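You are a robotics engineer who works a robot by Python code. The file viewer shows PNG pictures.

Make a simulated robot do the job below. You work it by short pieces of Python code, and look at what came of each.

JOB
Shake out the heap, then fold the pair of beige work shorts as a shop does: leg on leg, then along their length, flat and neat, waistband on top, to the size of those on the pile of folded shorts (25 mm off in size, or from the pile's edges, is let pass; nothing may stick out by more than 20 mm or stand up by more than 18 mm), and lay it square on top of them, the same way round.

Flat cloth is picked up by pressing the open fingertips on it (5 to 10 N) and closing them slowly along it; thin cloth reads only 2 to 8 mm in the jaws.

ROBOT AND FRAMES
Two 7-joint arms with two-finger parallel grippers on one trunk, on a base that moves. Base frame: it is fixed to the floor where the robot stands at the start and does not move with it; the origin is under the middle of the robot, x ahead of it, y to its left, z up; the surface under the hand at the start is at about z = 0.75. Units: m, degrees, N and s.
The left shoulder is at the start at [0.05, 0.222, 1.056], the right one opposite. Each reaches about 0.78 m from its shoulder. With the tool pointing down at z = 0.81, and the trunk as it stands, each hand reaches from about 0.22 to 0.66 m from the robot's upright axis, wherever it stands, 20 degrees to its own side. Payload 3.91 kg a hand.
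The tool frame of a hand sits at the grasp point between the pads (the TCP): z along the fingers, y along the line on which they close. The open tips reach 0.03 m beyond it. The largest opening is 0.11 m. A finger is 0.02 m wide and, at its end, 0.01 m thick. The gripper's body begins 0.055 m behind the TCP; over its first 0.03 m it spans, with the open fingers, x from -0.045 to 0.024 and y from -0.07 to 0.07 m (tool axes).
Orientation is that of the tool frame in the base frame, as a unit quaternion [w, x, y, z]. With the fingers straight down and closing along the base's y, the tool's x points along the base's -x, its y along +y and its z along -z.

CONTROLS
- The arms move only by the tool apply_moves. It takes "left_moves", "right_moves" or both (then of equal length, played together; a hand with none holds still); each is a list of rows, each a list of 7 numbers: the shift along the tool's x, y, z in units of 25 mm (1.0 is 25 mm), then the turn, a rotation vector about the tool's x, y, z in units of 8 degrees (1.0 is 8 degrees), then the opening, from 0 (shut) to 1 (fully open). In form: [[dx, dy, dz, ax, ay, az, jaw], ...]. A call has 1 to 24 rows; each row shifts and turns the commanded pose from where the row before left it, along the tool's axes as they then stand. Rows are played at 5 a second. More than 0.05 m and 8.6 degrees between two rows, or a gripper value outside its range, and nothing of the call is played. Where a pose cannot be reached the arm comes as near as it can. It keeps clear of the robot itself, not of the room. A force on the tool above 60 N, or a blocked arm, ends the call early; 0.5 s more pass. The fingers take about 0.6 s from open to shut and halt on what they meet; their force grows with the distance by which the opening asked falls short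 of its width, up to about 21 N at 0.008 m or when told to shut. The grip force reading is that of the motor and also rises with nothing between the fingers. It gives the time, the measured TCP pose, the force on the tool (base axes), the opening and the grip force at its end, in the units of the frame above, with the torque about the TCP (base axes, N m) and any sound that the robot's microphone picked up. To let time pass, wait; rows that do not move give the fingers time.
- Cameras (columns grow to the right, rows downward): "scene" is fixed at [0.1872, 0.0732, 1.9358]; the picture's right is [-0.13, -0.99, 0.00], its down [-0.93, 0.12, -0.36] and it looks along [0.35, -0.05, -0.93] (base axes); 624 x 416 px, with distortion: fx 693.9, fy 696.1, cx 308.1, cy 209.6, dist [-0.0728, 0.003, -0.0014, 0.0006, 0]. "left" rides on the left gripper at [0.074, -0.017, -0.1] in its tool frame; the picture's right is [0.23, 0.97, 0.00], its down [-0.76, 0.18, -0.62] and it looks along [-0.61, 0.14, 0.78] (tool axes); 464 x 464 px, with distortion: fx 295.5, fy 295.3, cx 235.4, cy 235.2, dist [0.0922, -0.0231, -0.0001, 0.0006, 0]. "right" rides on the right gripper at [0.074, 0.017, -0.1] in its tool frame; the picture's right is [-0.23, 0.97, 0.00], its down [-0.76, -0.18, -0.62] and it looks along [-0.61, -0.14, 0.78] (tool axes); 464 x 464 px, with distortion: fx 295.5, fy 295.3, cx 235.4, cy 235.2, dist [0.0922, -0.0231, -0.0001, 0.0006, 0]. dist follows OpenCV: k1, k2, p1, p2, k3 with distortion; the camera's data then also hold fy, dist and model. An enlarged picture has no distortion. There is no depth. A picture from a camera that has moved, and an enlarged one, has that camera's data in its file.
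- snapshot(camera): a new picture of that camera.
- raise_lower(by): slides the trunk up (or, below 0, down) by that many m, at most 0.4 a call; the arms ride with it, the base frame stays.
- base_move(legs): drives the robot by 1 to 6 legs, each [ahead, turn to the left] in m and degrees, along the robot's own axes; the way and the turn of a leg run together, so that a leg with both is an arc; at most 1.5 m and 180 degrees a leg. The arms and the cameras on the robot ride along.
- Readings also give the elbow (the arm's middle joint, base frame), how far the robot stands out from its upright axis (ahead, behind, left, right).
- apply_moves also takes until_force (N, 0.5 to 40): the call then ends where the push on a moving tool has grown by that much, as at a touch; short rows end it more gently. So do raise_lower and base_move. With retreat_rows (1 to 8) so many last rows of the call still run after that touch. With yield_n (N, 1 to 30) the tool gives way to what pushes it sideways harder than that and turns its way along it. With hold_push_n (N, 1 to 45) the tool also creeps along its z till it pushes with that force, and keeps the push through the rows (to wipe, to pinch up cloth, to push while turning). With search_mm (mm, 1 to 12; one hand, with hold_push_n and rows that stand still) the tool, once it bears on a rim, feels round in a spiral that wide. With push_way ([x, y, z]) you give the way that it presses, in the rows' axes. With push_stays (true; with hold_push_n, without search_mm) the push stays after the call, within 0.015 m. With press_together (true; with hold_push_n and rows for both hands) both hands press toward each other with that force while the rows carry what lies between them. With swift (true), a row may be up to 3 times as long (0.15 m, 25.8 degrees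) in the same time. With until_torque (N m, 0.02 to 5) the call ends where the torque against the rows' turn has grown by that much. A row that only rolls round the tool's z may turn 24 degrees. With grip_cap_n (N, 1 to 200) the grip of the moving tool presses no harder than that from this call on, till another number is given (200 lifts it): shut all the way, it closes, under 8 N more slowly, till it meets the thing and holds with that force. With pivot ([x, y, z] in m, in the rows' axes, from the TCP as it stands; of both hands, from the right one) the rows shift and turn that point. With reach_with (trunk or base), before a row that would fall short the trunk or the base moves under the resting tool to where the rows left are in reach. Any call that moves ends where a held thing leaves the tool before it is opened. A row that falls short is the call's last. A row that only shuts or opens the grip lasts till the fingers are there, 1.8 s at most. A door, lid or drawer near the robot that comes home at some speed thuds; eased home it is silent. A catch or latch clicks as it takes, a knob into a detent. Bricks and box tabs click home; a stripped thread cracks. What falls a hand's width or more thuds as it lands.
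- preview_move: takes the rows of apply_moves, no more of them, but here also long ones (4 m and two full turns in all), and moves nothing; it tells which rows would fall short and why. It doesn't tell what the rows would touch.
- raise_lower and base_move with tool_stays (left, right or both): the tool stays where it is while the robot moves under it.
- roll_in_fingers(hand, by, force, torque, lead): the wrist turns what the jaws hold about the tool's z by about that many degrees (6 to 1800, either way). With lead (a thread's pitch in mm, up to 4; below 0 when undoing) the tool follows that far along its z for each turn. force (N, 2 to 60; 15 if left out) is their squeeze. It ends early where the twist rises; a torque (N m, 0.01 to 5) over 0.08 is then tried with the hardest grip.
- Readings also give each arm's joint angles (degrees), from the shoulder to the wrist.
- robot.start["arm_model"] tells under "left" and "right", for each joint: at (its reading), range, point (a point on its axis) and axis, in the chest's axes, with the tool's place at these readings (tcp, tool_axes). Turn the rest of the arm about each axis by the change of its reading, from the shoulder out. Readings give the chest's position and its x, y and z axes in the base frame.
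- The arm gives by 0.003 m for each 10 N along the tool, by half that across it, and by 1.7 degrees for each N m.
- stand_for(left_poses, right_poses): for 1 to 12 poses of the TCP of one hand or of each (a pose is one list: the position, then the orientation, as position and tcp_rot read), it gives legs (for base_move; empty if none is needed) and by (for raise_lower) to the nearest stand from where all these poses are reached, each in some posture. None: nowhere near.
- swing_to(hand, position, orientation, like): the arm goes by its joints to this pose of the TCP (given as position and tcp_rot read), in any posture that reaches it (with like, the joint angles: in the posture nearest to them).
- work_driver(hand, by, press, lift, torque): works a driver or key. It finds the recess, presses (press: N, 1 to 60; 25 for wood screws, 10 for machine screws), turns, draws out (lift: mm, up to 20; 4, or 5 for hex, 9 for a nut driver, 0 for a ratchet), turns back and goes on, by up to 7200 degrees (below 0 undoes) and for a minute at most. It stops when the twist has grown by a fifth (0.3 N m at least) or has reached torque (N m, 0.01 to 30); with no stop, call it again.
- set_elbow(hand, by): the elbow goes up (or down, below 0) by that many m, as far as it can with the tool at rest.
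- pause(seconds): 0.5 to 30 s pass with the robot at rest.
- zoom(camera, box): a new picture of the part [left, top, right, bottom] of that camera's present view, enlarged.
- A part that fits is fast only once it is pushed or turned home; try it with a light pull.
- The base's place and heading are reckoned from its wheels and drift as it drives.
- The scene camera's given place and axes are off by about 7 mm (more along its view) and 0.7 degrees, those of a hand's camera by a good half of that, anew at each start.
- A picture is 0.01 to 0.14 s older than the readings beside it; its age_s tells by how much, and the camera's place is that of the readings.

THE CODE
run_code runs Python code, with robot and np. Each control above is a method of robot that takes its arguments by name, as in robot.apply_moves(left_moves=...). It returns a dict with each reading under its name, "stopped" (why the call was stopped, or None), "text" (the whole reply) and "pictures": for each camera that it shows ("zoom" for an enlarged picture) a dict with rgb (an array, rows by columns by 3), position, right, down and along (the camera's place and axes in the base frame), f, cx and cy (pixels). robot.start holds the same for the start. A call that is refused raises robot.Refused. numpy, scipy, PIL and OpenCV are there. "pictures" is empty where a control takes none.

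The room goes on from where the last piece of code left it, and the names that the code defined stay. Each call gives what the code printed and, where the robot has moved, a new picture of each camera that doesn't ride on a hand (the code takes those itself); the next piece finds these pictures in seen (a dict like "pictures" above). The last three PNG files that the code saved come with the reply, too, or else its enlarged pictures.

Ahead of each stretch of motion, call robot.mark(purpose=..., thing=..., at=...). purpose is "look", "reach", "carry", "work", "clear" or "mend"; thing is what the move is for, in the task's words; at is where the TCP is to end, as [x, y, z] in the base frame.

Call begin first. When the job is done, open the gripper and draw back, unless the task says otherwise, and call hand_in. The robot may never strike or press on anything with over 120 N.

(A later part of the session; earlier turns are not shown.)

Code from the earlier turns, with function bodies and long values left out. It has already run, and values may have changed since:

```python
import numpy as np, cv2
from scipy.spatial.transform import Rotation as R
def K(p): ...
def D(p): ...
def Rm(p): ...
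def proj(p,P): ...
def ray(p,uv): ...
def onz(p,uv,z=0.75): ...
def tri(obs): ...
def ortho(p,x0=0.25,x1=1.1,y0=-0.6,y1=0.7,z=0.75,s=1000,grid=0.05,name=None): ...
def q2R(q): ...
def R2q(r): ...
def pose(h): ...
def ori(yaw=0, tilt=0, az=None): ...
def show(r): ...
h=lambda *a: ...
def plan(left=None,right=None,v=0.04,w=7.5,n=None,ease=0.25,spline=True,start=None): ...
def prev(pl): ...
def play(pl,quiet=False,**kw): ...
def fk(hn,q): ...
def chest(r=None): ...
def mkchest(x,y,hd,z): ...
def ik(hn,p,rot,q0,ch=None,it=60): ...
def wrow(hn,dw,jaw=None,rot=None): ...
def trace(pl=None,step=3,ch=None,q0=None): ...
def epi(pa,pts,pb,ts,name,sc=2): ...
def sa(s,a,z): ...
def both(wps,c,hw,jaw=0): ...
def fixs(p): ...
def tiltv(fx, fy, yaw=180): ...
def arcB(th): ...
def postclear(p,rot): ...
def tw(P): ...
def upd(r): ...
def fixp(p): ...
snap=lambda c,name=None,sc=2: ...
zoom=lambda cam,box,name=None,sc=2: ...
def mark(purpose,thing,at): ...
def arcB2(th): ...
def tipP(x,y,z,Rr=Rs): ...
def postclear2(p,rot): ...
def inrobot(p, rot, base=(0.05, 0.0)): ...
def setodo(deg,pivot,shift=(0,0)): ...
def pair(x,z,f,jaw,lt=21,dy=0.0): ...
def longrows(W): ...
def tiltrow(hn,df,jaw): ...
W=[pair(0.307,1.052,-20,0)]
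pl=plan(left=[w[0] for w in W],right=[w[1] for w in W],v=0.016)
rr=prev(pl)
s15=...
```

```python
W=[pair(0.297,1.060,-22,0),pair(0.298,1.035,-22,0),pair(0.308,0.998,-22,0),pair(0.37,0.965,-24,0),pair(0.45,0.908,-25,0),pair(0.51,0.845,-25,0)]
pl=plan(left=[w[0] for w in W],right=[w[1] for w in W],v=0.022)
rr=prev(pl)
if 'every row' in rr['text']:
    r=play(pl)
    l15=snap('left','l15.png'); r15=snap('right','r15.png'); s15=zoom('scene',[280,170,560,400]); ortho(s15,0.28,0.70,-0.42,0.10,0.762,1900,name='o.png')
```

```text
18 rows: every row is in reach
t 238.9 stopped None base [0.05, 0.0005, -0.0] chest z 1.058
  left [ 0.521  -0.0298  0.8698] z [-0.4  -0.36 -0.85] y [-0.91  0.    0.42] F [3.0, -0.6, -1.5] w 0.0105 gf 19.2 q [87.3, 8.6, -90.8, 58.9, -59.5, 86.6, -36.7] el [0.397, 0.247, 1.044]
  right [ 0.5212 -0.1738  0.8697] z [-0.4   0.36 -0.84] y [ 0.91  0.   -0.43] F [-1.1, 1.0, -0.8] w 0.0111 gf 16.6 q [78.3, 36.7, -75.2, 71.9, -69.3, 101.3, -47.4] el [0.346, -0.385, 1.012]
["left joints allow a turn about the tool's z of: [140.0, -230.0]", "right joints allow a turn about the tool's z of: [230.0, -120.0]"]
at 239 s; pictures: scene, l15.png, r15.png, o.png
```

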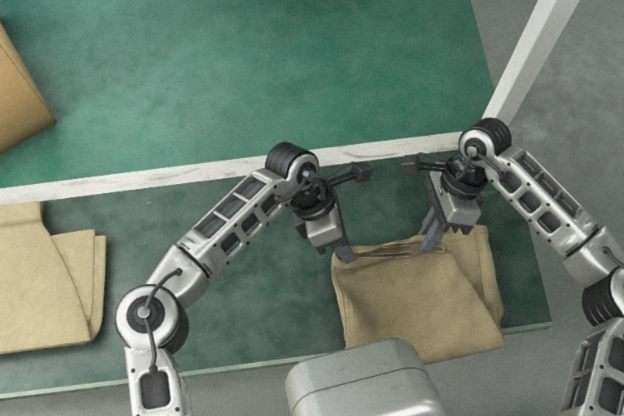

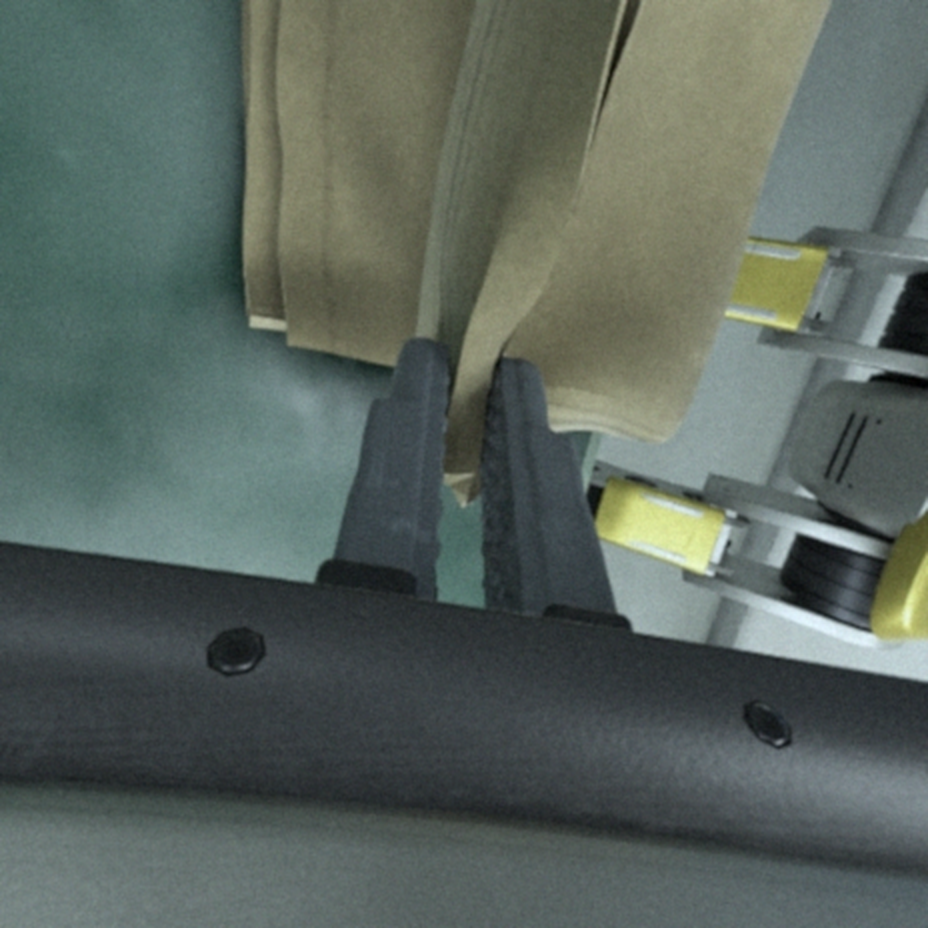

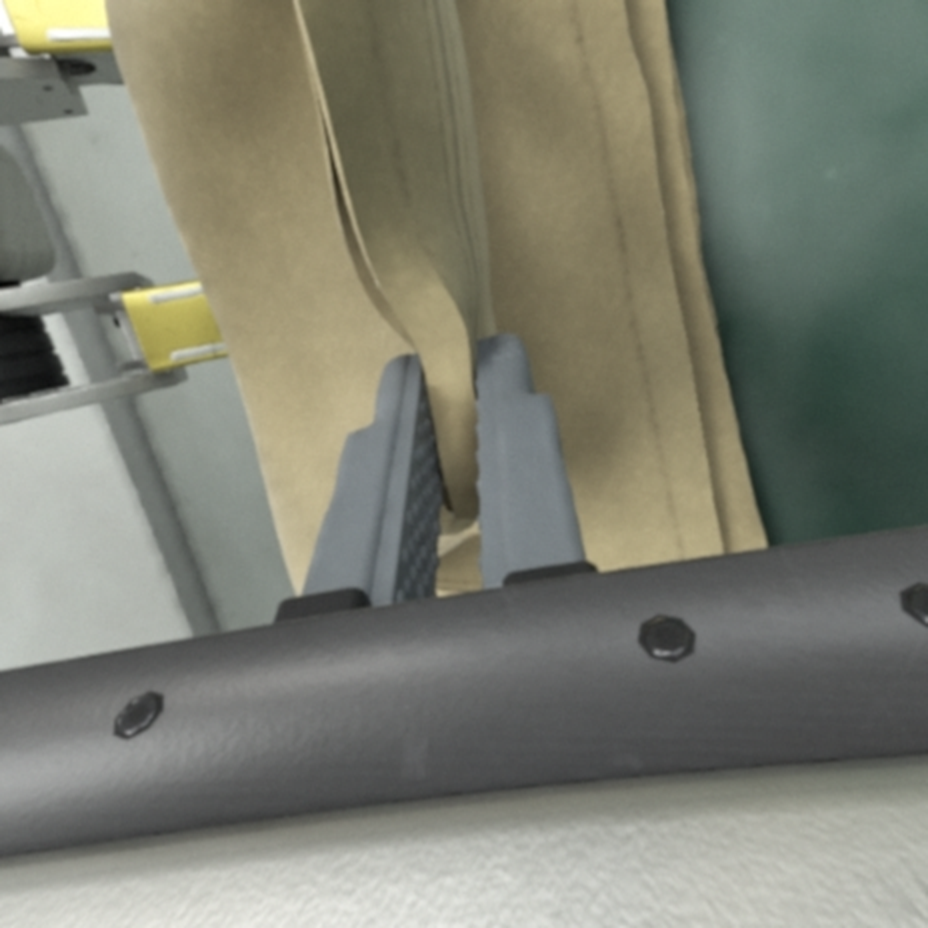

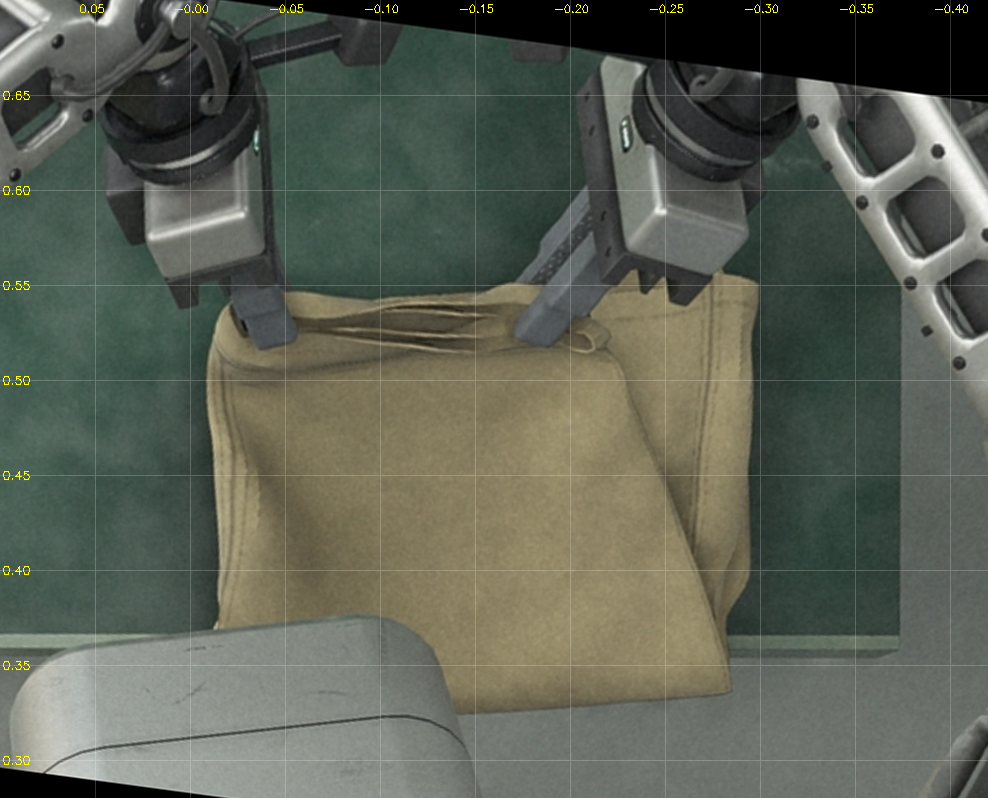

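```python
print('hem inner lower',np.round(onz(l15,[h(250,328),h(244,240),h(243,0)],0.754),4).tolist())
print('hem inner upper',[np.round(onz(l15,[h(288,346),h(283,0)],z),4).tolist() for z in(0.765,0.775)])
print('hem R lower',np.round(onz(r15,[h(667,0),h(718,320),h(768,545)],0.754),4).tolist())
print('hem R upper',np.round(onz(r15,[h(628,0),h(680,300),h(722,552)],0.762),4).tolist())
for z in(0.765,0.78,0.795):
    print(z,'nose L',np.round(onz(l15,[h(667,440),h(690,395),h(760,190),h(830,0)],z),3).tolist())
    print(z,'nose R',np.round(onz(r15,[h(108,20),h(200,275),h(292,590)],z),3).tolist())
zl=zoom('left',[240,130,380,270],'z1.png')
zs=zoom('scene',[320,210,530,350],'z2.png')
```

```text
hem inner lower [[0.5429, -0.0342, 0.754], [0.547, -0.0613, 0.754], [0.5517, -0.1228, 0.754]]
hem inner upper [[[0.5327, -0.0317, 0.765], [0.5435, -0.1237, 0.765]], [[0.5353, -0.0333, 0.775], [0.5455, -0.1208, 0.775]]]
hem R lower [[0.5441, -0.0779, 0.754], [0.552, -0.1691, 0.754], [0.5616, -0.2518, 0.754]]
hem R upper [[0.5354, -0.0762, 0.762], [0.5425, -0.1598, 0.762], [0.5476, -0.2513, 0.762]]
0.765 nose L [[0.334, -0.01, 0.765], [0.328, -0.035, 0.765], [0.329, -0.131, 0.765], [0.327, -0.203, 0.765]]
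0.765 nose R [[0.319, -0.005, 0.765], [0.319, -0.109, 0.765], [0.307, -0.287, 0.765]]
0.78 nose L [[0.352, -0.014, 0.78], [0.347, -0.037, 0.78], [0.348, -0.126, 0.78], [0.346, -0.192, 0.78]]
0.78 nose R [[0.338, -0.015, 0.78], [0.339, -0.111, 0.78], [0.327, -0.276, 0.78]]
0.795 nose L [[0.371, -0.018, 0.795], [0.366, -0.039, 0.795], [0.366, -0.121, 0.795], [0.365, -0.182, 0.795]]
0.795 nose R [[0.358, -0.025, 0.795], [0.358, -0.113, 0.795], [0.347, -0.266, 0.795]]
at 239 s; pictures: z1.png, z2.png
```

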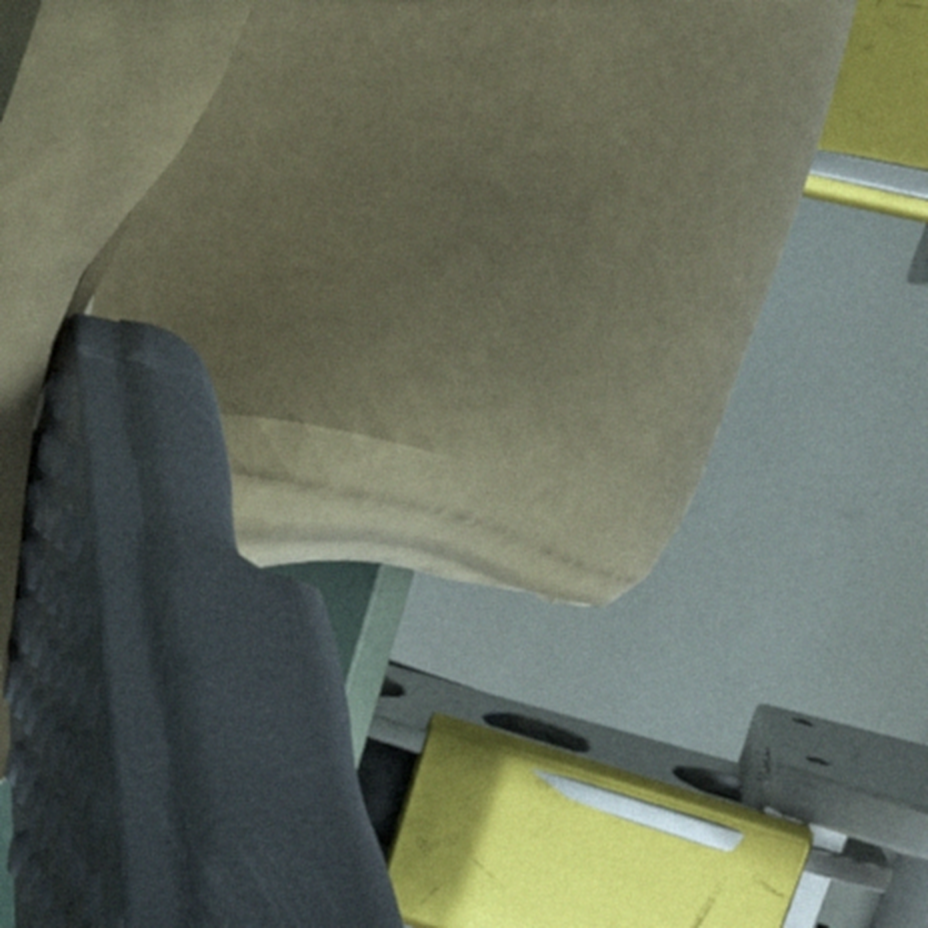

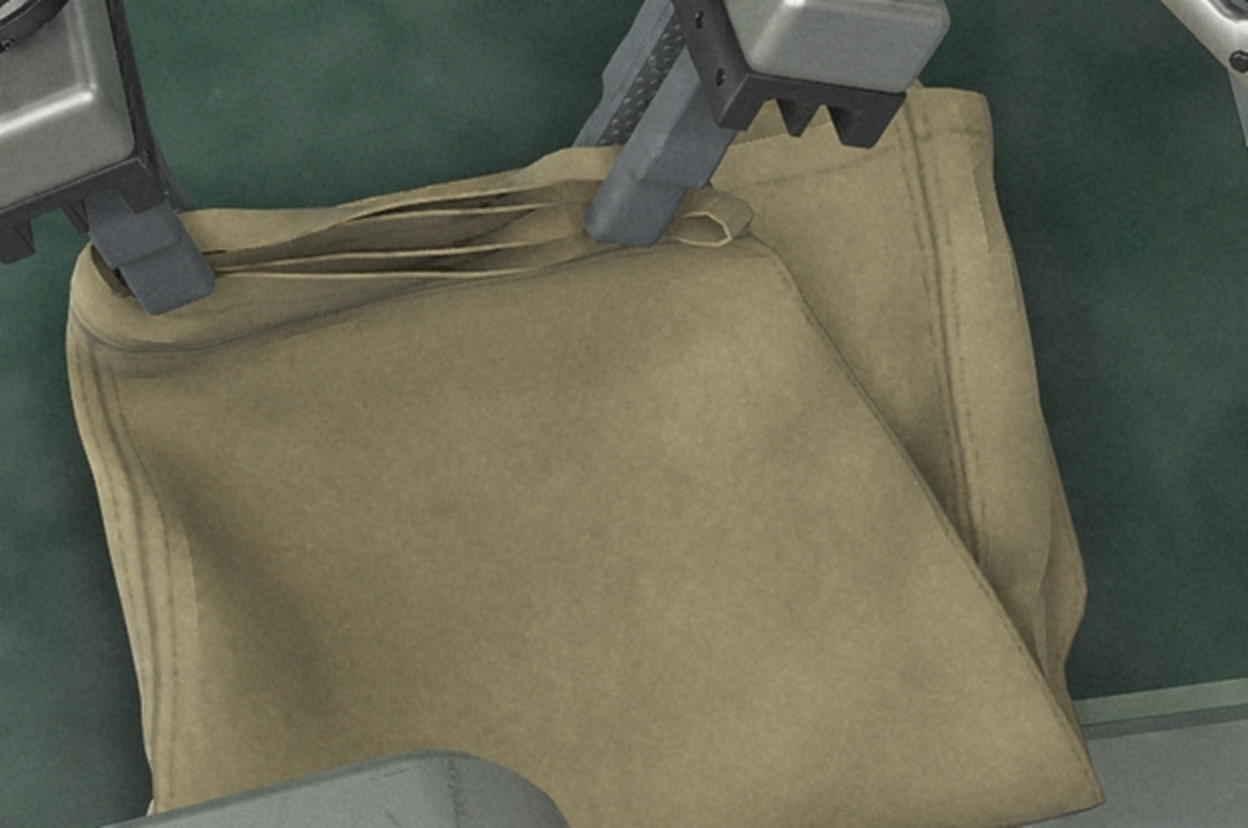

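```python
def pair2(x,z,f,jaw,dy=0.006,dx=0.002):
    a,b=pair(x,z,f,jaw,dy=dy); return (a[0]-[dx,0,0],a[1],a[2]),(b[0]+[dx,0,0],b[1],b[2])
W=[pair2(0.542,0.808,-22,0,dy=0.004),pair2(0.557,0.783,-19,0)]
pl=plan(left=[w[0] for w in W],right=[w[1] for w in W],v=0.016)
rr=prev(pl)
r=play(pl,quiet=True)
l16=snap('left','l16.png'); r16=snap('right','r16.png'); s16=zoom('scene',[280,170,560,400]); ortho(s16,0.28,0.70,-0.42,0.10,0.762,1900,name='o.png')
show(r)
```

```text
6 rows: every row is in reach
["left joints allow a turn about the tool's z of: [120.0, -230.0]", "right joints allow a turn about the tool's z of: [230.0, -110.0]"]
t 241.1 stopped None base [0.05, 0.0005, -0.0] chest z 1.058
  left [ 0.5639 -0.0247  0.8096] z [-0.31 -0.36 -0.88] y [-0.94 -0.    0.33] F [1.4, 1.2, -0.6] w 0.0105 gf 19.4 q [82.3, 3.0, -92.9, 44.3, -64.6, 82.5, -48.6] el [0.396, 0.218, 1.017]
  right [ 0.5684 -0.1685  0.8098] z [-0.3   0.36 -0.88] y [ 0.95 -0.   -0.32] F [-1.6, 1.2, 0.8] w 0.0108 gf 16.3 q [75.3, 29.3, -77.2, 57.8, -76.5, 94.0, -58.8] el [0.361, -0.351, 0.994]
at 241 s; pictures: scene, l16.png, r16.png, o.png
```

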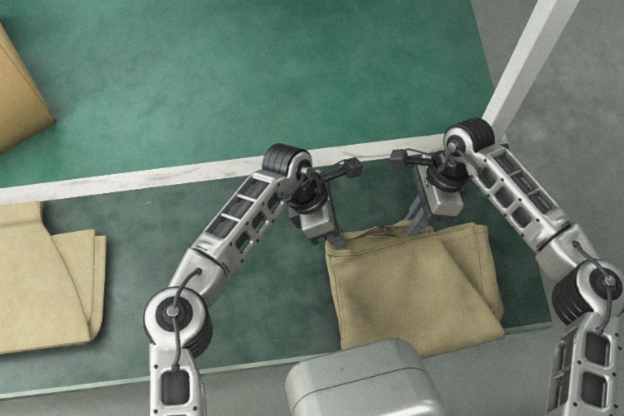

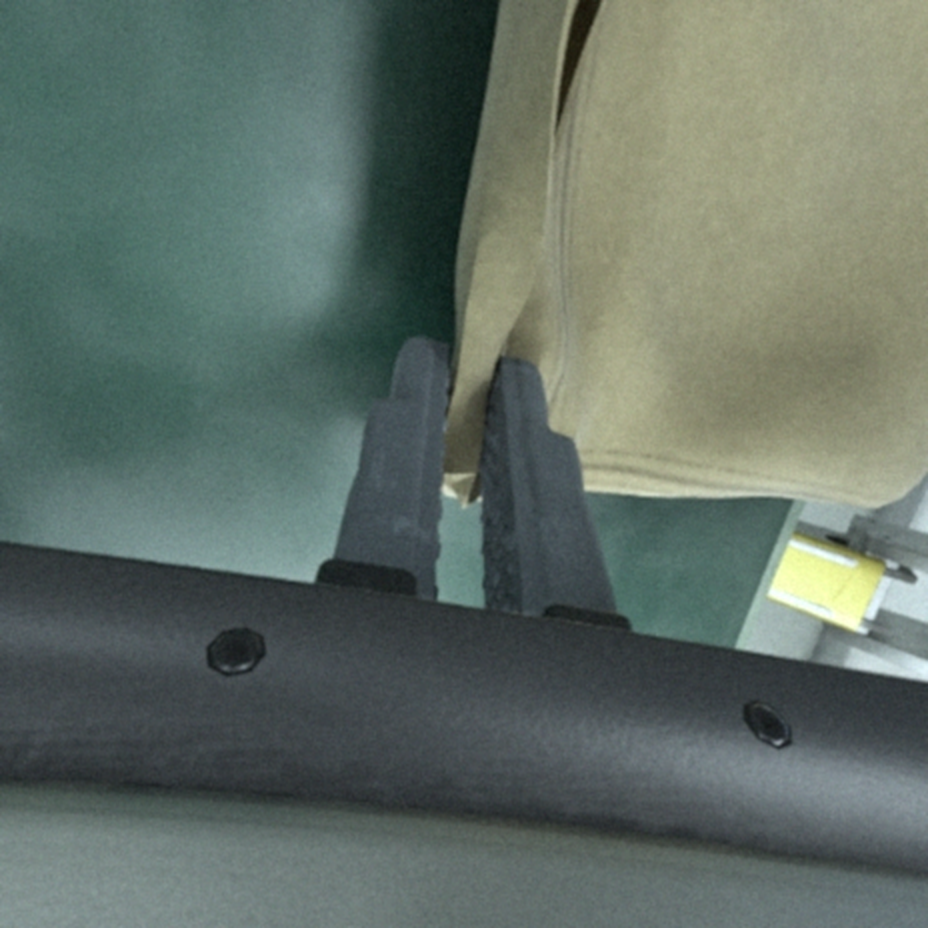

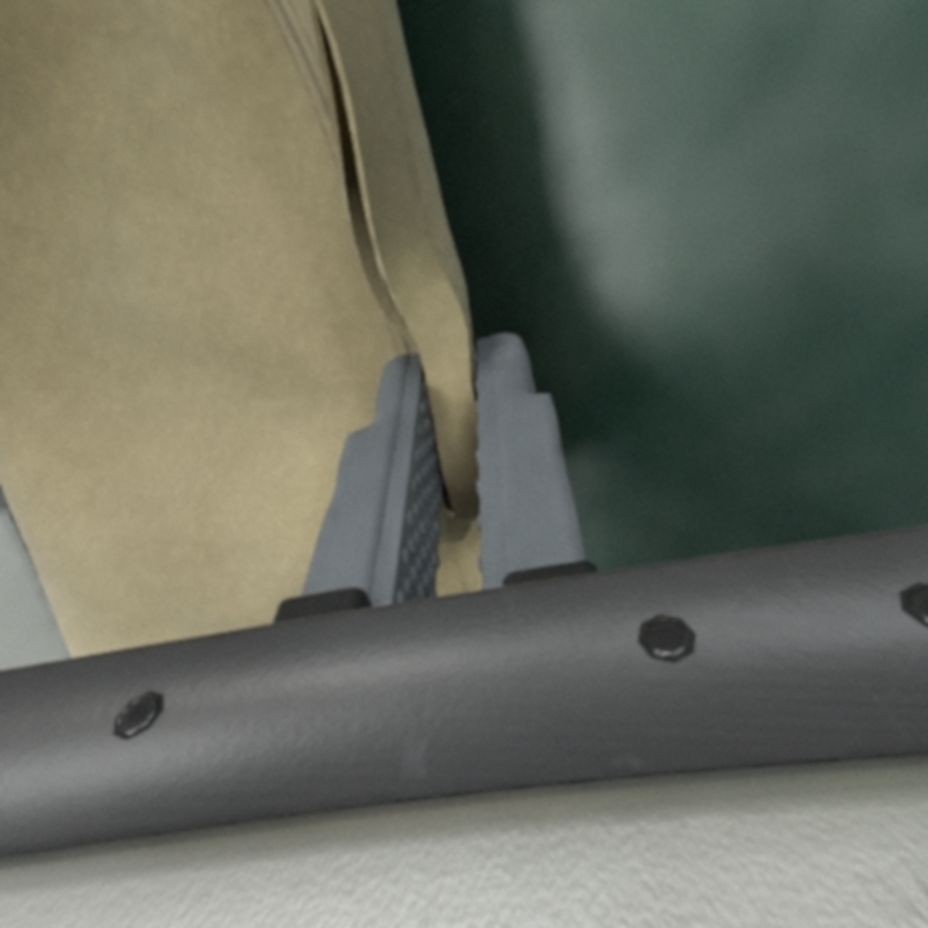

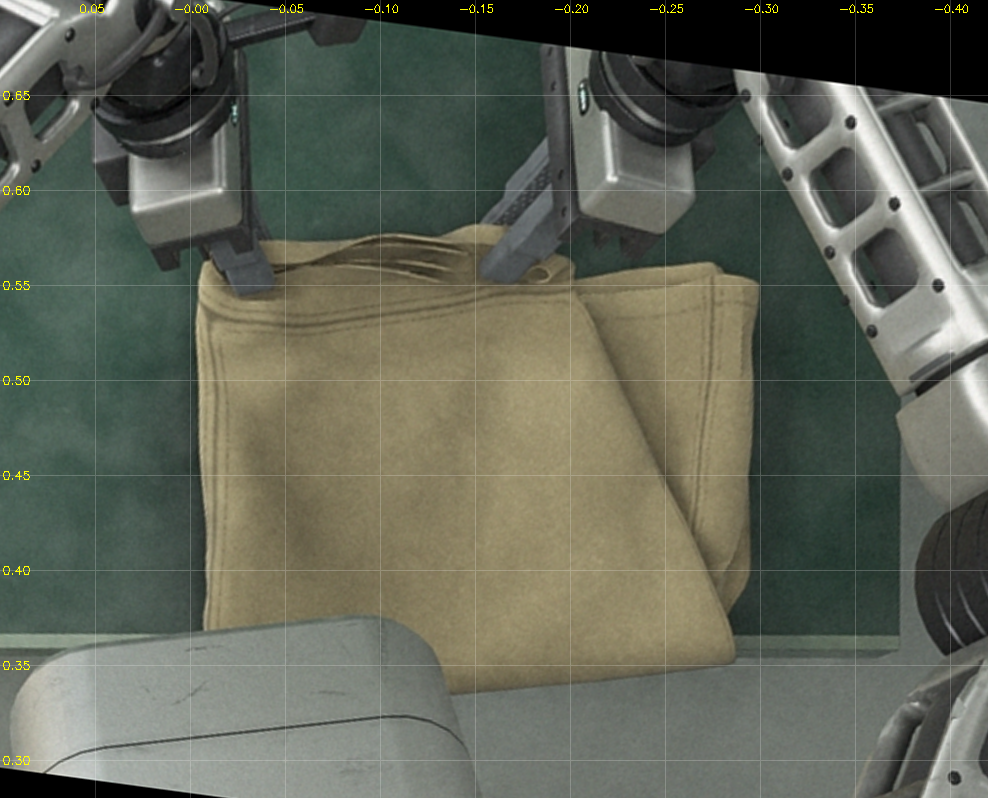

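```python
W=[pair2(0.572,0.781,-15,0,dx=-0.0015)]
pl=plan(left=[w[0] for w in W],right=[w[1] for w in W],v=0.010)
st={'left':W[-1][0][:2]+(0.1,),'right':W[-1][1][:2]+(0.1,)}
W2=[pair2(0.590,0.781,-10,0.42,dx=-0.0015)]
pl2=plan(left=[w[0] for w in W2],right=[w[1] for w in W2],n=5,ease=0,start=st)
al={k:pl[k]+pl2[k] for k in pl}
rr=prev(al)
if 'every row' in rr['text']:
    r=play(al)
    l16=snap('left','l16.png'); r16=snap('right','r16.png'); s16=zoom('scene',[280,170,560,400]); ortho(s16,0.28,0.70,-0.42,0.10,0.762,1900,name='o.png')
```

```text
7 rows: every row is in reach
t 242.8 stopped None base [0.05, 0.0005, -0.0] chest z 1.058
  left [ 0.5964 -0.0241  0.8089] z [-0.16 -0.36 -0.92] y [-0.98 -0.    0.17] F [0.0, -0.2, -1.2] w 0.0456 gf 0.1 q [83.3, 1.9, -93.6, 41.6, -68.6, 77.0, -52.2] el [0.396, 0.212, 1.022]
  right [ 0.5934 -0.1681  0.8091] z [-0.16  0.36 -0.92] y [ 0.98 -0.   -0.17] F [-0.8, 0.6, -0.2] w 0.0459 gf 0.0 q [75.6, 29.9, -76.9, 59.1, -80.6, 87.2, -60.9] el [0.361, -0.353, 0.996]
["left joints allow a turn about the tool's z of: [120.0, -230.0]", "right joints allow a turn about the tool's z of: [230.0, -110.0]"]
at 243 s; pictures: scene, l16.png, r16.png, o.png
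```

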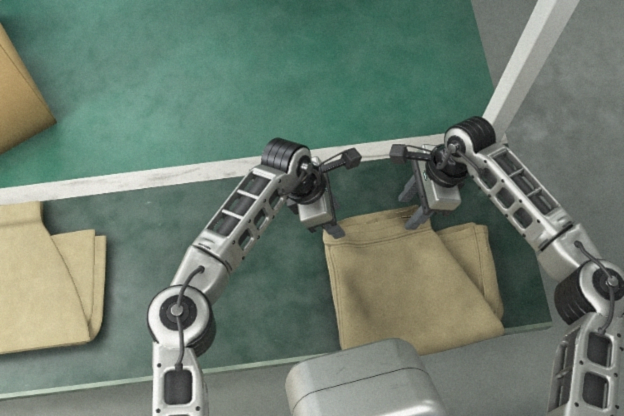

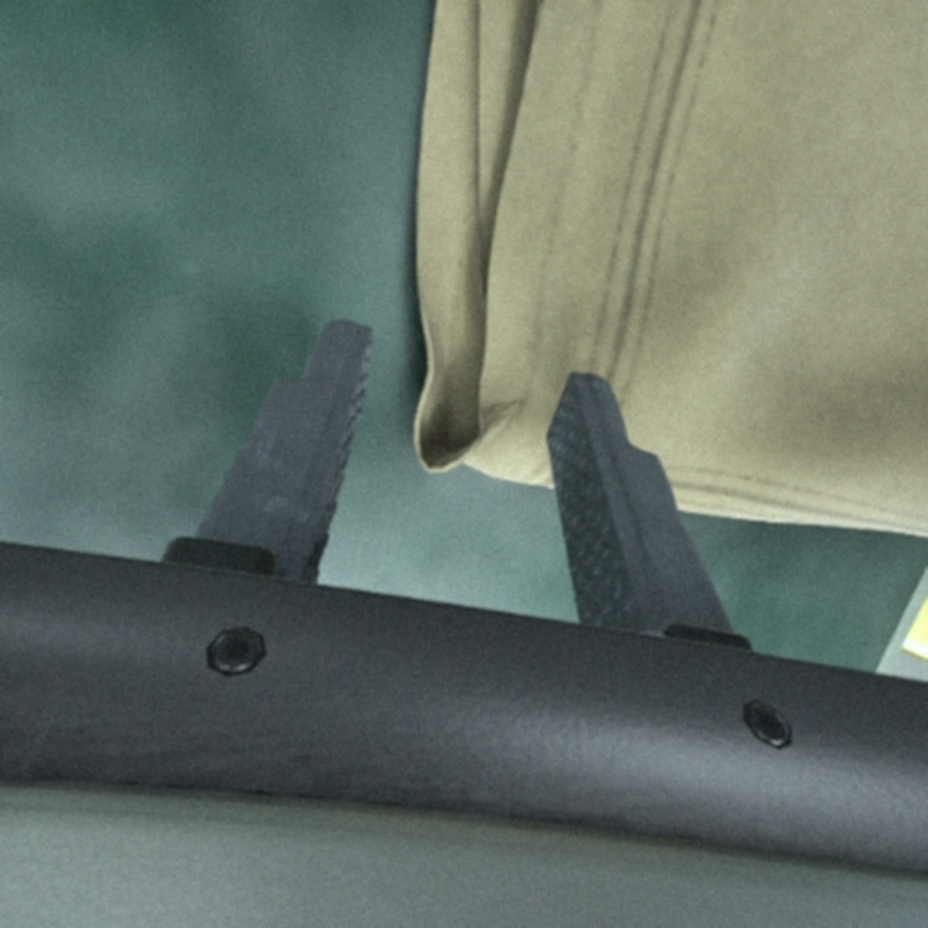

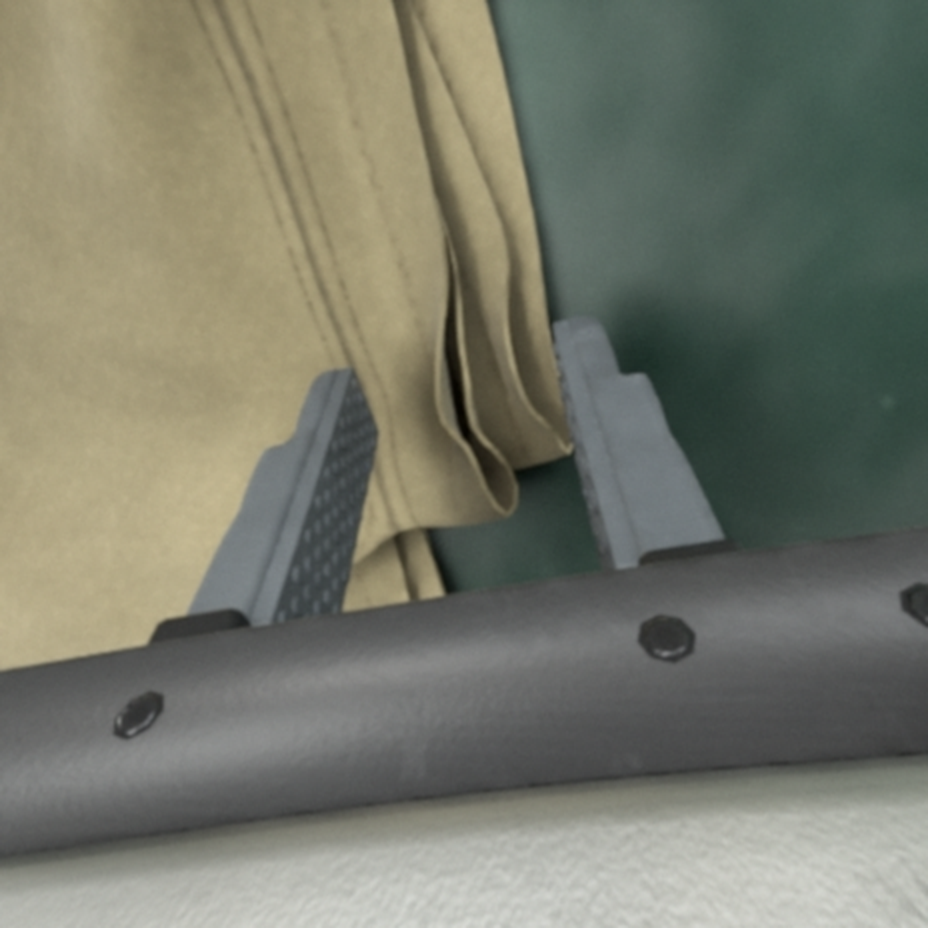

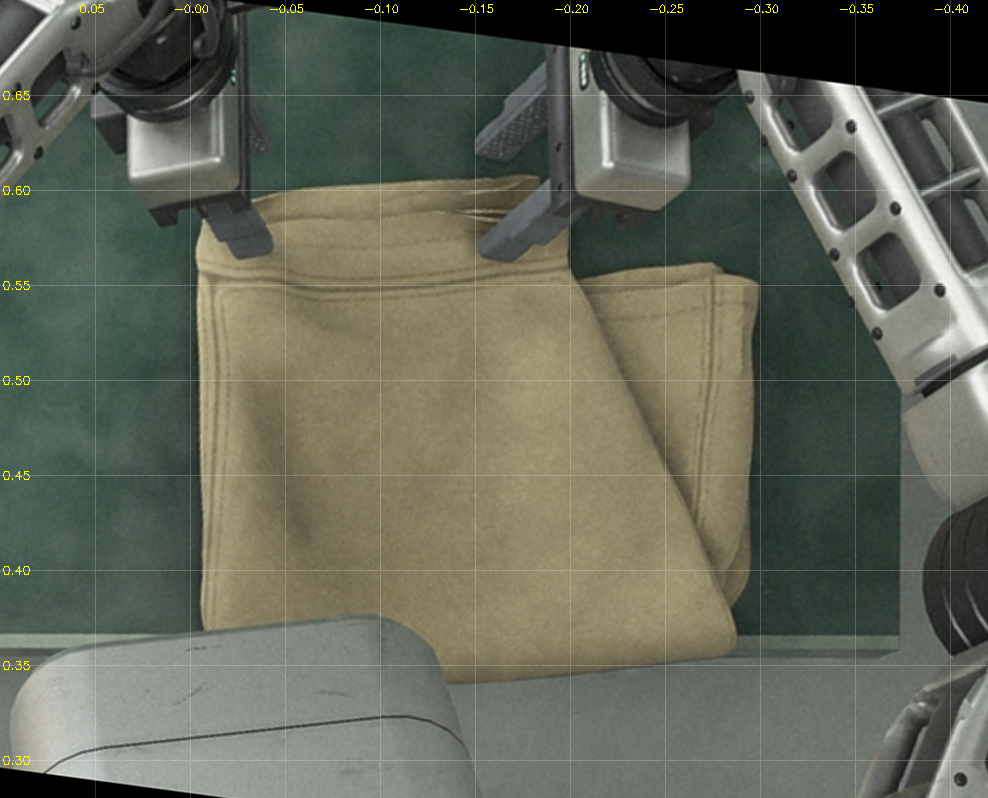

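```python
zs=zoom('scene',[315,195,465,295],'z2.png')
def hts(pa,uv,zs_=(0.76,0.77,0.78,0.79,0.80)): return [np.round(onz(pa,h(*uv),z)[0],3).tolist() for z in zs_]
print('L loop end',hts(l16,(432,469)))
print('R upper corner',hts(r16,(512,515)))
print('R lower corner',hts(r16,(570,453)))
epi(l16,[(432,469),(482,410),(416,430)],zs,np.arange(0.09,0.19,0.01),'z1.png')
epi(r16,[(512,515),(570,453)],zs,np.arange(0.09,0.19,0.01),'z3.png')
```

```text
L loop end [[0.59, -0.005, 0.76], [0.593, -0.008, 0.77], [0.595, -0.011, 0.78], [0.598, -0.015, 0.79], [0.601, -0.018, 0.8]]
R upper corner [[0.586, -0.203, 0.76], [0.588, -0.199, 0.77], [0.591, -0.195, 0.78], [0.594, -0.191, 0.79], [0.597, -0.187, 0.8]]
R lower corner [[0.606, -0.186, 0.76], [0.608, -0.183, 0.77], [0.609, -0.18, 0.78], [0.611, -0.177, 0.79], [0.612, -0.174, 0.8]]
at 243 s; pictures: z2.png, z1.png, z3.png
```

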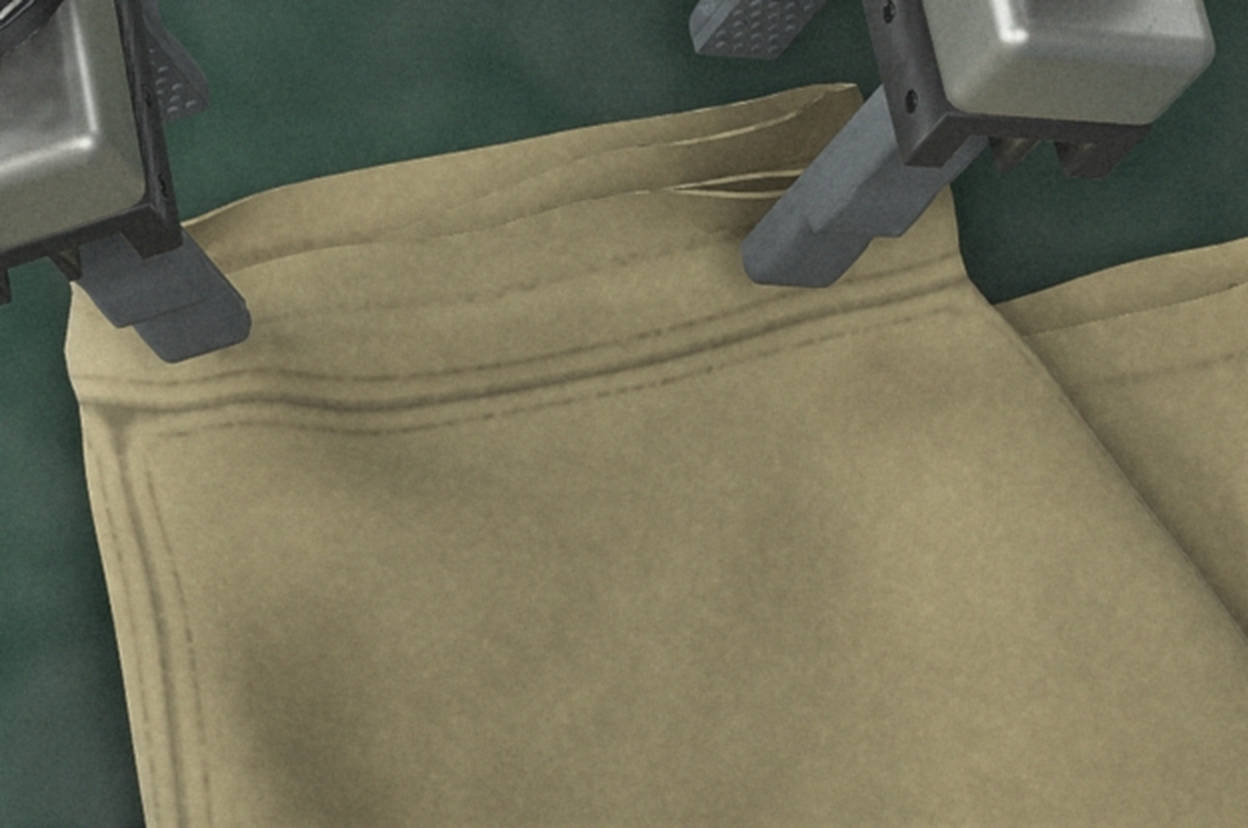

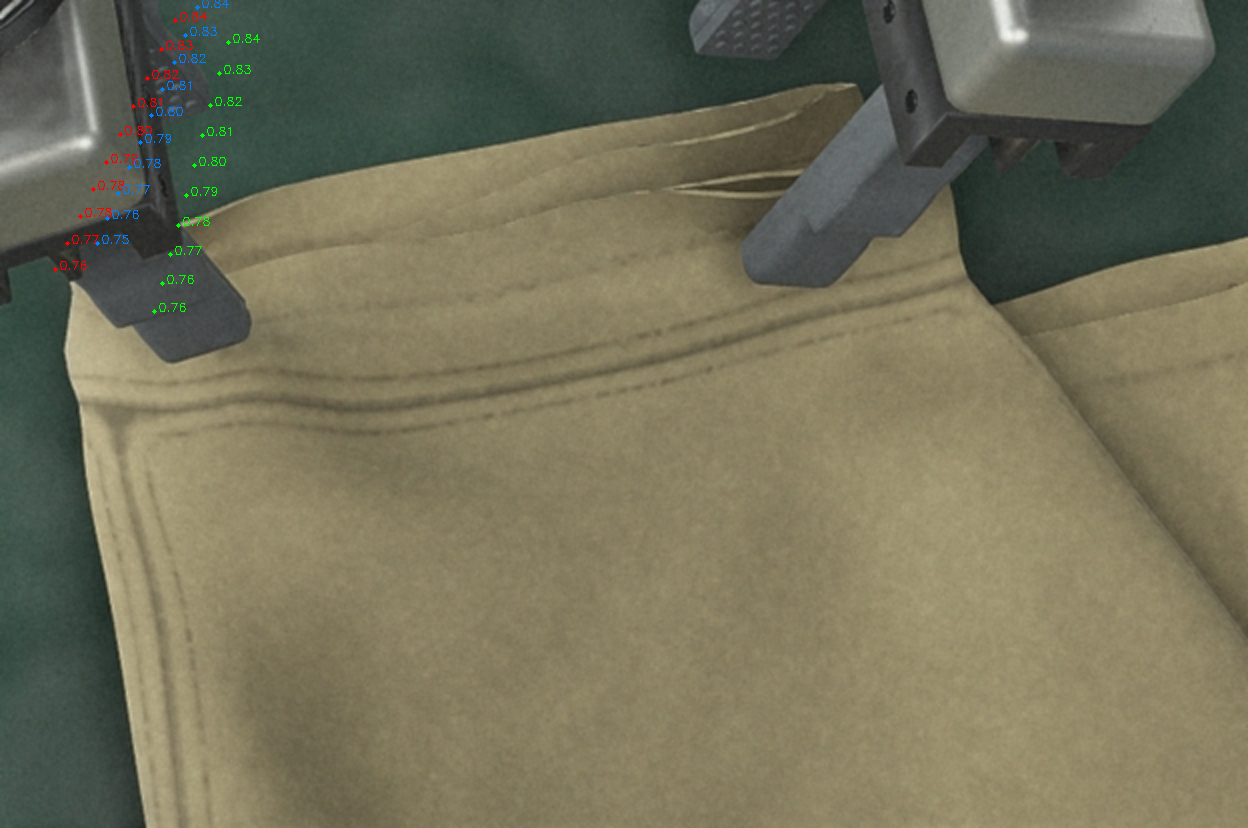

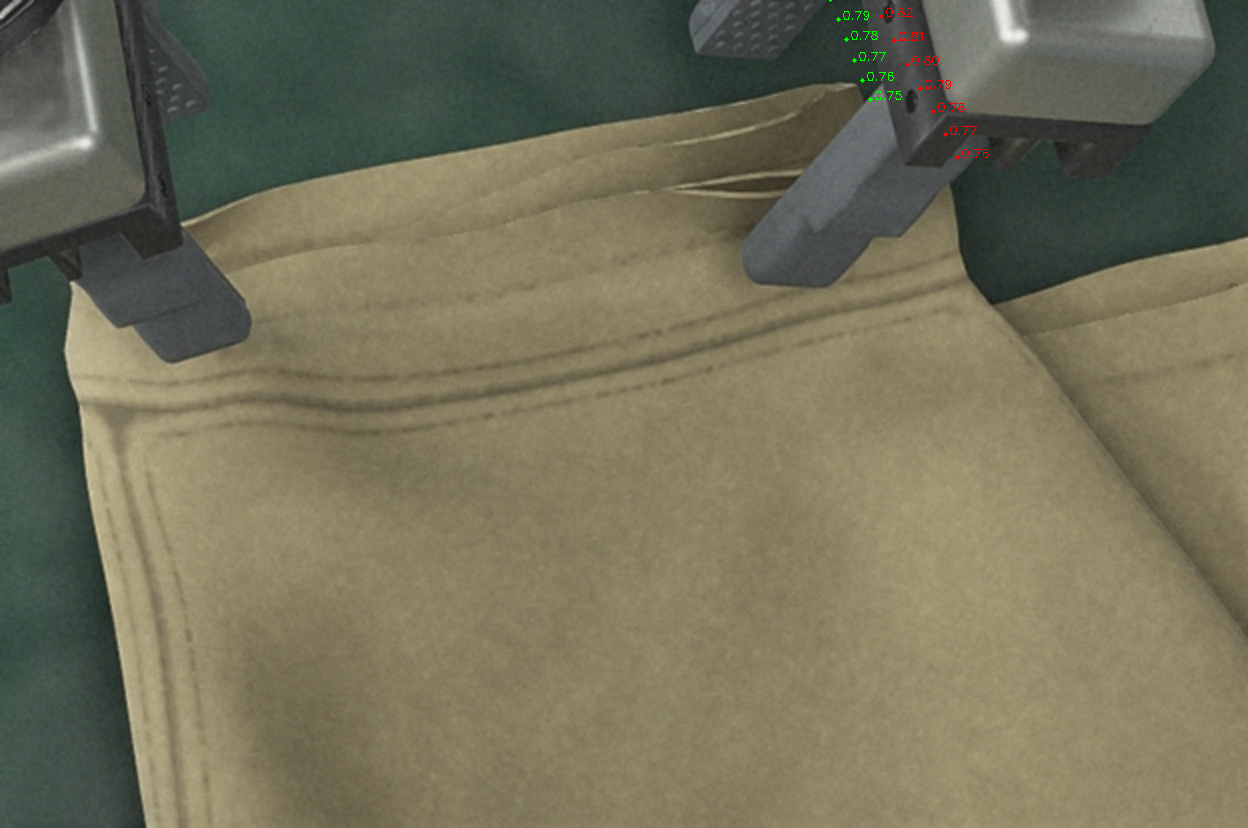

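```python
def nose(xl,yl,xr,yr,z,f,jaw,lt=28,yaw=0):
    Z=R.from_euler('z',yaw,degrees=True)
    Rl=Z*R.from_euler('y',-f,degrees=True)*R.from_euler('x',-lt,degrees=True)*ori(90,0,0)
    Rr=Z*R.from_euler('y',-f,degrees=True)*R.from_euler('x',lt,degrees=True)*ori(-90,0,0)
    return (tipP(xl,yl,z,Rl),Rl,jaw),(tipP(xr,yr,z,Rr),Rr,jaw)
def virt(w,b,cur=(0.05,0,0)):
    Z=R.from_euler('z',cur[2]-b[2],degrees=True)
    return tuple((Z.apply(a[0]-[b[0],b[1],0])+[cur[0],cur[1],0],Z*a[1],a[2]) for a in w)
for lt in(20,30):
  for bx in(-0.03,-0.07):
    B1=(bx,0,0)
    W=[nose(0.44,-0.045,0.44,-0.21,0.87,30,0.5,lt),nose(0.30,-0.05,0.30,-0.23,0.81,60,0.5,lt),nose(0.357,-0.05,0.357,-0.23,0.757,70,0.5,lt),nose(0.325,-0.05,0.325,-0.23,0.757,70,0,lt),
       nose(0.36,-0.05,0.36,-0.23,0.82,62,0,lt),nose(0.42,-0.05,0.42,-0.23,0.93,45,0,lt),nose(0.49,-0.05,0.49,-0.23,1.03,30,0,lt),nose(0.48,0.17,0.48,-0.01,1.09,22,0,lt)]
    V=[virt(w,B1) for w in W]
    B2=(0.10,0.45,0)
    W2=[nose(0.71,0.633,0.71,0.453,1.07,22,0,lt),nose(0.60,0.633,0.60,0.453,0.95,38,0,lt),nose(0.472,0.633,0.472,0.453,0.797,50,0,lt),nose(0.42,0.633,0.42,0.453,0.80,50,0.4,lt)]
    V+=[virt(w,B2) for w in W2]
    try: print(lt,bx,robot.preview_move(**longrows(V))['text'])
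    except Exception as e: print(lt,bx,e)
pl=plan(left=[w[0] for w in V],right=[w[1] for w in V],v=0.04); trace(step=3)
```

```text
20 -0.03 left hand would fall short: row 3, 4, 11, 12 (row 3: joint 2, 3, 5 at its end (1 is at the shoulder); short by 0.021 m and 3.0 degrees; the last pose is in reach with the trunk moved by 0.1 m; with reach_with the robot looks for a place from which the rows are in reach)
right hand would fall short: row 2, 3, 4, 5 (row 2: joint 4 at its end (1 is at the shoulder); short by 0.071 m and 12.0 degrees; another posture of the arm reaches the last pose; with reach_with the robot looks for a place from which the rows are in reach)
20 -0.07 left hand would fall short: row 3, 4, 11, 12 (row 3: joint 3, 5 at its end (1 is at the shoulder); short by 0.035 m and 4.0 degrees; the last pose is in reach with the trunk moved by 0.1 m; with reach_with the robot looks for a place from which the rows are in reach)
30 -0.03 left hand would fall short: row 2, 3, 4, 5, 6, 11, 12 (row 2: joint 5 at its end (1 is at the shoulder); short by 0.063 m and 11.0 degrees; the last pose is in reach with the trunk moved by 0.05 m; with reach_with the robot looks for a place from which the rows are in reach)
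right hand would fall short: row 11, 12 (row 11: joint 5 at its end (1 is at the shoulder); short by 0.042 m and 3.0 degrees; the last pose is in reach with the trunk moved by 0.05 m; with reach_with the robot looks for a place from which the rows are in reach)
30 -0.07 left hand would fall short: row 2, 3, 4, 5, 6, 11, 12 (row 2: joint 5 at its end (1 is at the shoulder); short by 0.059 m and 10.0 degrees; the last pose is in reach with the trunk moved by 0.05 m; with reach_with the robot looks for a place from which the rows are in reach)
right hand would fall short: row 11, 12 (row 11: joint 5 at its end (1 is at the shoulder); short by 0.042 m and 3.0 degrees; the last pose is in reach with the trunk moved by 0.05 m; with reach_with the robot looks for a place from which the rows are in reach)
left 0 [ 0.6  -0.02  0.81] [ 83.   2. -93.  42. -69.  77. -52.] 0.0 0.0 [0.4  0.21 1.02]
left 3 [ 0.59 -0.03  0.84] [ 86.  10. -92.  59. -75.  70. -45.] 0.0 0.0 [0.4  0.25 1.04]
left 6 [ 0.58 -0.03  0.87] [ 89.  17. -91.  76. -84.  62. -35.] 0.0 0.0 [0.39 0.29 1.05]
left 9 [ 0.56 -0.03  0.89] [  90.   24.  -93.   95. -103.   53.  -21.] 0.0 0.0 [0.38 0.33 1.06]
left 12 [ 0.49 -0.03  0.88] [  87.   29.  -98.  119. -141.   55.    6.] 0.0 0.0 [0.37 0.35 1.04]
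left 14 [ 0.41 -0.03  0.84] [ 115.   -0. -137.  133. -162.   68.   67.] 0.022 8.5 [0.38 0.21 1.17]
left 15 [ 0.4  -0.03  0.82] [ 120.  -21. -145.  133. -162.   80.   89.] 0.014 8.7 [0.35 0.1  1.18]
left 16 [ 0.42 -0.04  0.79] [ 112.  -21. -145.  126. -162.   83.   86.] 0.014 12.5 [0.36 0.1  1.14]
left 17 [ 0.45 -0.04  0.77] [ 106.  -21. -145.  118. -162.   83.   85.] 0.036 17.6 [0.37 0.1  1.12]
left 18 [ 0.42 -0.04  0.77] [ 103.  -21. -145.  121. -162.   89.   84.] 0.024 17.5 [0.37 0.1  1.1 ]
left 19 [ 0.43 -0.04  0.78] [ 109.  -21. -145.  123. -162.   84.   86.] 0.021 14.6 [0.36 0.1  1.13]
left 20 [ 0.45 -0.04  0.82] [ 120.  -20. -145.  125. -162.   73.   87.] 0.017 11.0 [0.35 0.11 1.18]
left 21 [ 0.47 -0.04  0.86] [ 105.   14. -129.  126. -162.   63.   46.] 0.029 11.7 [0.39 0.28 1.12]
left 24 [ 0.52 -0.04  0.95] [  98.   28.  -97.  116. -132.   54.    2.] 0.0 0.0 [0.37 0.35 1.09]
left 27 [ 0.59 -0.04  1.04] [106.  22. -88.  87. -91.  58. -29.] 0.0 0.0 [0.37 0.31 1.13]
left 30 [0.59 0.03 1.09] [108.  28. -83.  83. -80.  68. -39.] 0.0 0.0 [0.36 0.35 1.14]
left 33 [0.59 0.16 1.11] [110.  43. -81.  80. -70.  79. -55.] 0.0 0.0 [0.32 0.41 1.14]
left 36 [0.65 0.2  1.09] [108.  38. -84.  61. -67.  80. -69.] 0.0 0.0 [0.34 0.39 1.14]
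left 39 [0.58 0.2  1.02] [100.  59. -85. 100. -79.  59. -58.] 0.0 0.0 [0.27 0.47 1.09]
left 42 [0.51 0.2  0.93] [  89.   74.  -89.  125. -100.   42.  -46.] 0.0 0.0 [0.2  0.5  1.06]
left 45 [0.46 0.2  0.85] [  67.   80.  -88.  134. -134.   29.  -30.] 0.0 0.0 [0.16 0.51 1.03]
left 48 [0.41 0.2  0.81] [ -19.   65.   -8.  139. -139.   36.  -51.] 0.0 0.0 [0.08 0.49 0.93]
left 50 [0.38 0.2  0.81] [ -32.   46.    7.  142. -133.   46.  -73.] 0.016 2.0 [0.01 0.44 0.87]
left 51 [0.36 0.2  0.81] [ -36.   40.   11.  142. -130.   49.  -79.] 0.034 4.4 [-0.02  0.42  0.86]
left 52 [0.35 0.2  0.82] [ -40.   34.   14.  142. -128.   51.  -85.] 0.05 6.6 [-0.04  0.39  0.86]
right 0 [ 0.59 -0.17  0.81] [ 77.  30. -80.  59. -78.  86. -61.] 0.0 0.0 [ 0.36 -0.35  1.  ]
right 3 [ 0.59 -0.18  0.84] [ 81.  39. -82.  71. -77.  79. -60.] 0.0 0.0 [ 0.34 -0.39  1.02]
right 6 [ 0.58 -0.2   0.87] [ 82.  49. -80.  86. -80.  71. -59.] 0.0 0.0 [ 0.31 -0.43  1.03]
right 9 [ 0.56 -0.22  0.89] [ 78.  62. -78. 101. -85.  58. -60.] 0.0 0.0 [ 0.26 -0.48  1.03]
right 12 [ 0.49 -0.23  0.88] [  69.   80.  -79.  124. -101.   35.  -56.] 0.0 0.0 [ 0.17 -0.51  1.04]
right 15 [ 0.4  -0.24  0.82] [ 113.  105. -145.  138. -162.   10.  -30.] 0.032 2.7 [ 0.05 -0.51  1.02]
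right 16 [ 0.42 -0.24  0.79] [ 124.  107. -145.  134. -162.    6.  -35.] 0.124 12.7 [ 0.05 -0.51  1.  ]
right 17 [ 0.45 -0.24  0.77] [ 133.  114. -145.  131. -162.    4.  -46.] 0.206 24.5 [ 0.03 -0.5   0.97]
right 18 [ 0.42 -0.24  0.77] [ 129.  119. -145.  132. -149.    1.  -66.] 0.185 24.2 [ 0.01 -0.49  0.96]
right 19 [ 0.43 -0.24  0.78] [ 128.  111. -145.  133. -162.    5.  -41.] 0.159 18.0 [ 0.04 -0.5   0.99]
right 20 [ 0.45 -0.24  0.82] [ 116.   92. -145.  130. -162.    7.  -16.] 0.028 5.9 [ 0.11 -0.52  1.04]
right 21 [ 0.47 -0.24  0.86] [  70.   88.  -97.  130. -162.   13.  -15.] 0.0 0.4 [ 0.13 -0.52  1.05]
right 24 [ 0.52 -0.24  0.95] [ 98.  80. -98. 120. -90.  38. -62.] 0.0 0.0 [ 0.17 -0.51  1.07]
right 27 [ 0.59 -0.24  1.04] [105.  60. -88.  91. -70.  63. -68.] 0.0 0.0 [ 0.26 -0.47  1.1 ]
right 30 [ 0.59 -0.18  1.09] [110.  48. -86.  85. -69.  71. -58.] 0.0 0.0 [ 0.3  -0.43  1.13]
right 33 [ 0.59 -0.05  1.11] [113.  29. -86.  78. -71.  71. -43.] 0.0 0.0 [ 0.35 -0.35  1.17]
right 36 [ 0.65 -0.01  1.09] [109.  16. -86.  57. -71.  71. -52.] 0.0 0.0 [ 0.38 -0.28  1.15]
right 39 [ 0.58 -0.01  1.02] [106.  31. -93.  97. -92.  53. -29.] 0.0 0.0 [ 0.35 -0.36  1.13]
right 42 [ 0.51 -0.01  0.93] [  97.   38.  -98.  121. -127.   51.   -2.] 0.0 0.0 [ 0.35 -0.39  1.09]
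right 45 [ 0.46 -0.01  0.85] [  61.   39.  -82.  130. -156.   64.   -6.] 0.0 0.0 [ 0.32 -0.39  0.94]
right 46 [ 0.44 -0.01  0.83] [  46.   37.  -73.  132. -162.   67.  -14.] 0.003 1.1 [ 0.28 -0.39  0.89]
right 47 [ 0.43 -0.01  0.82] [  35.   36.  -66.  134. -162.   68.  -21.] 0.017 6.4 [ 0.25 -0.38  0.86]
right 48 [ 0.41 -0.01  0.81] [  23.   32.  -58.  136. -162.   69.  -30.] 0.028 10.7 [ 0.21 -0.37  0.82]
right 49 [ 0.4  -0.01  0.81] [   9.   26.  -48.  139. -162.   70.  -44.] 0.035 13.5 [ 0.15 -0.34  0.79]
right 50 [ 0.38 -0.01  0.81] [ -15.    3.  -31.  141. -162.   72.  -77.] 0.039 14.9 [ 0.04 -0.23  0.77]
right 51 [ 0.36 -0.01  0.81] [ -33.  -21.  -23.  142. -162.   70. -108.] 0.035 14.4 [-0.03 -0.11  0.82]
right 52 [ 0.35 -0.01  0.82] [ -38.  -21.  -25.  142. -162.   68. -110.] 0.039 15.0 [-0.05 -0.11  0.83]
at 243 s; pictures: scene
```

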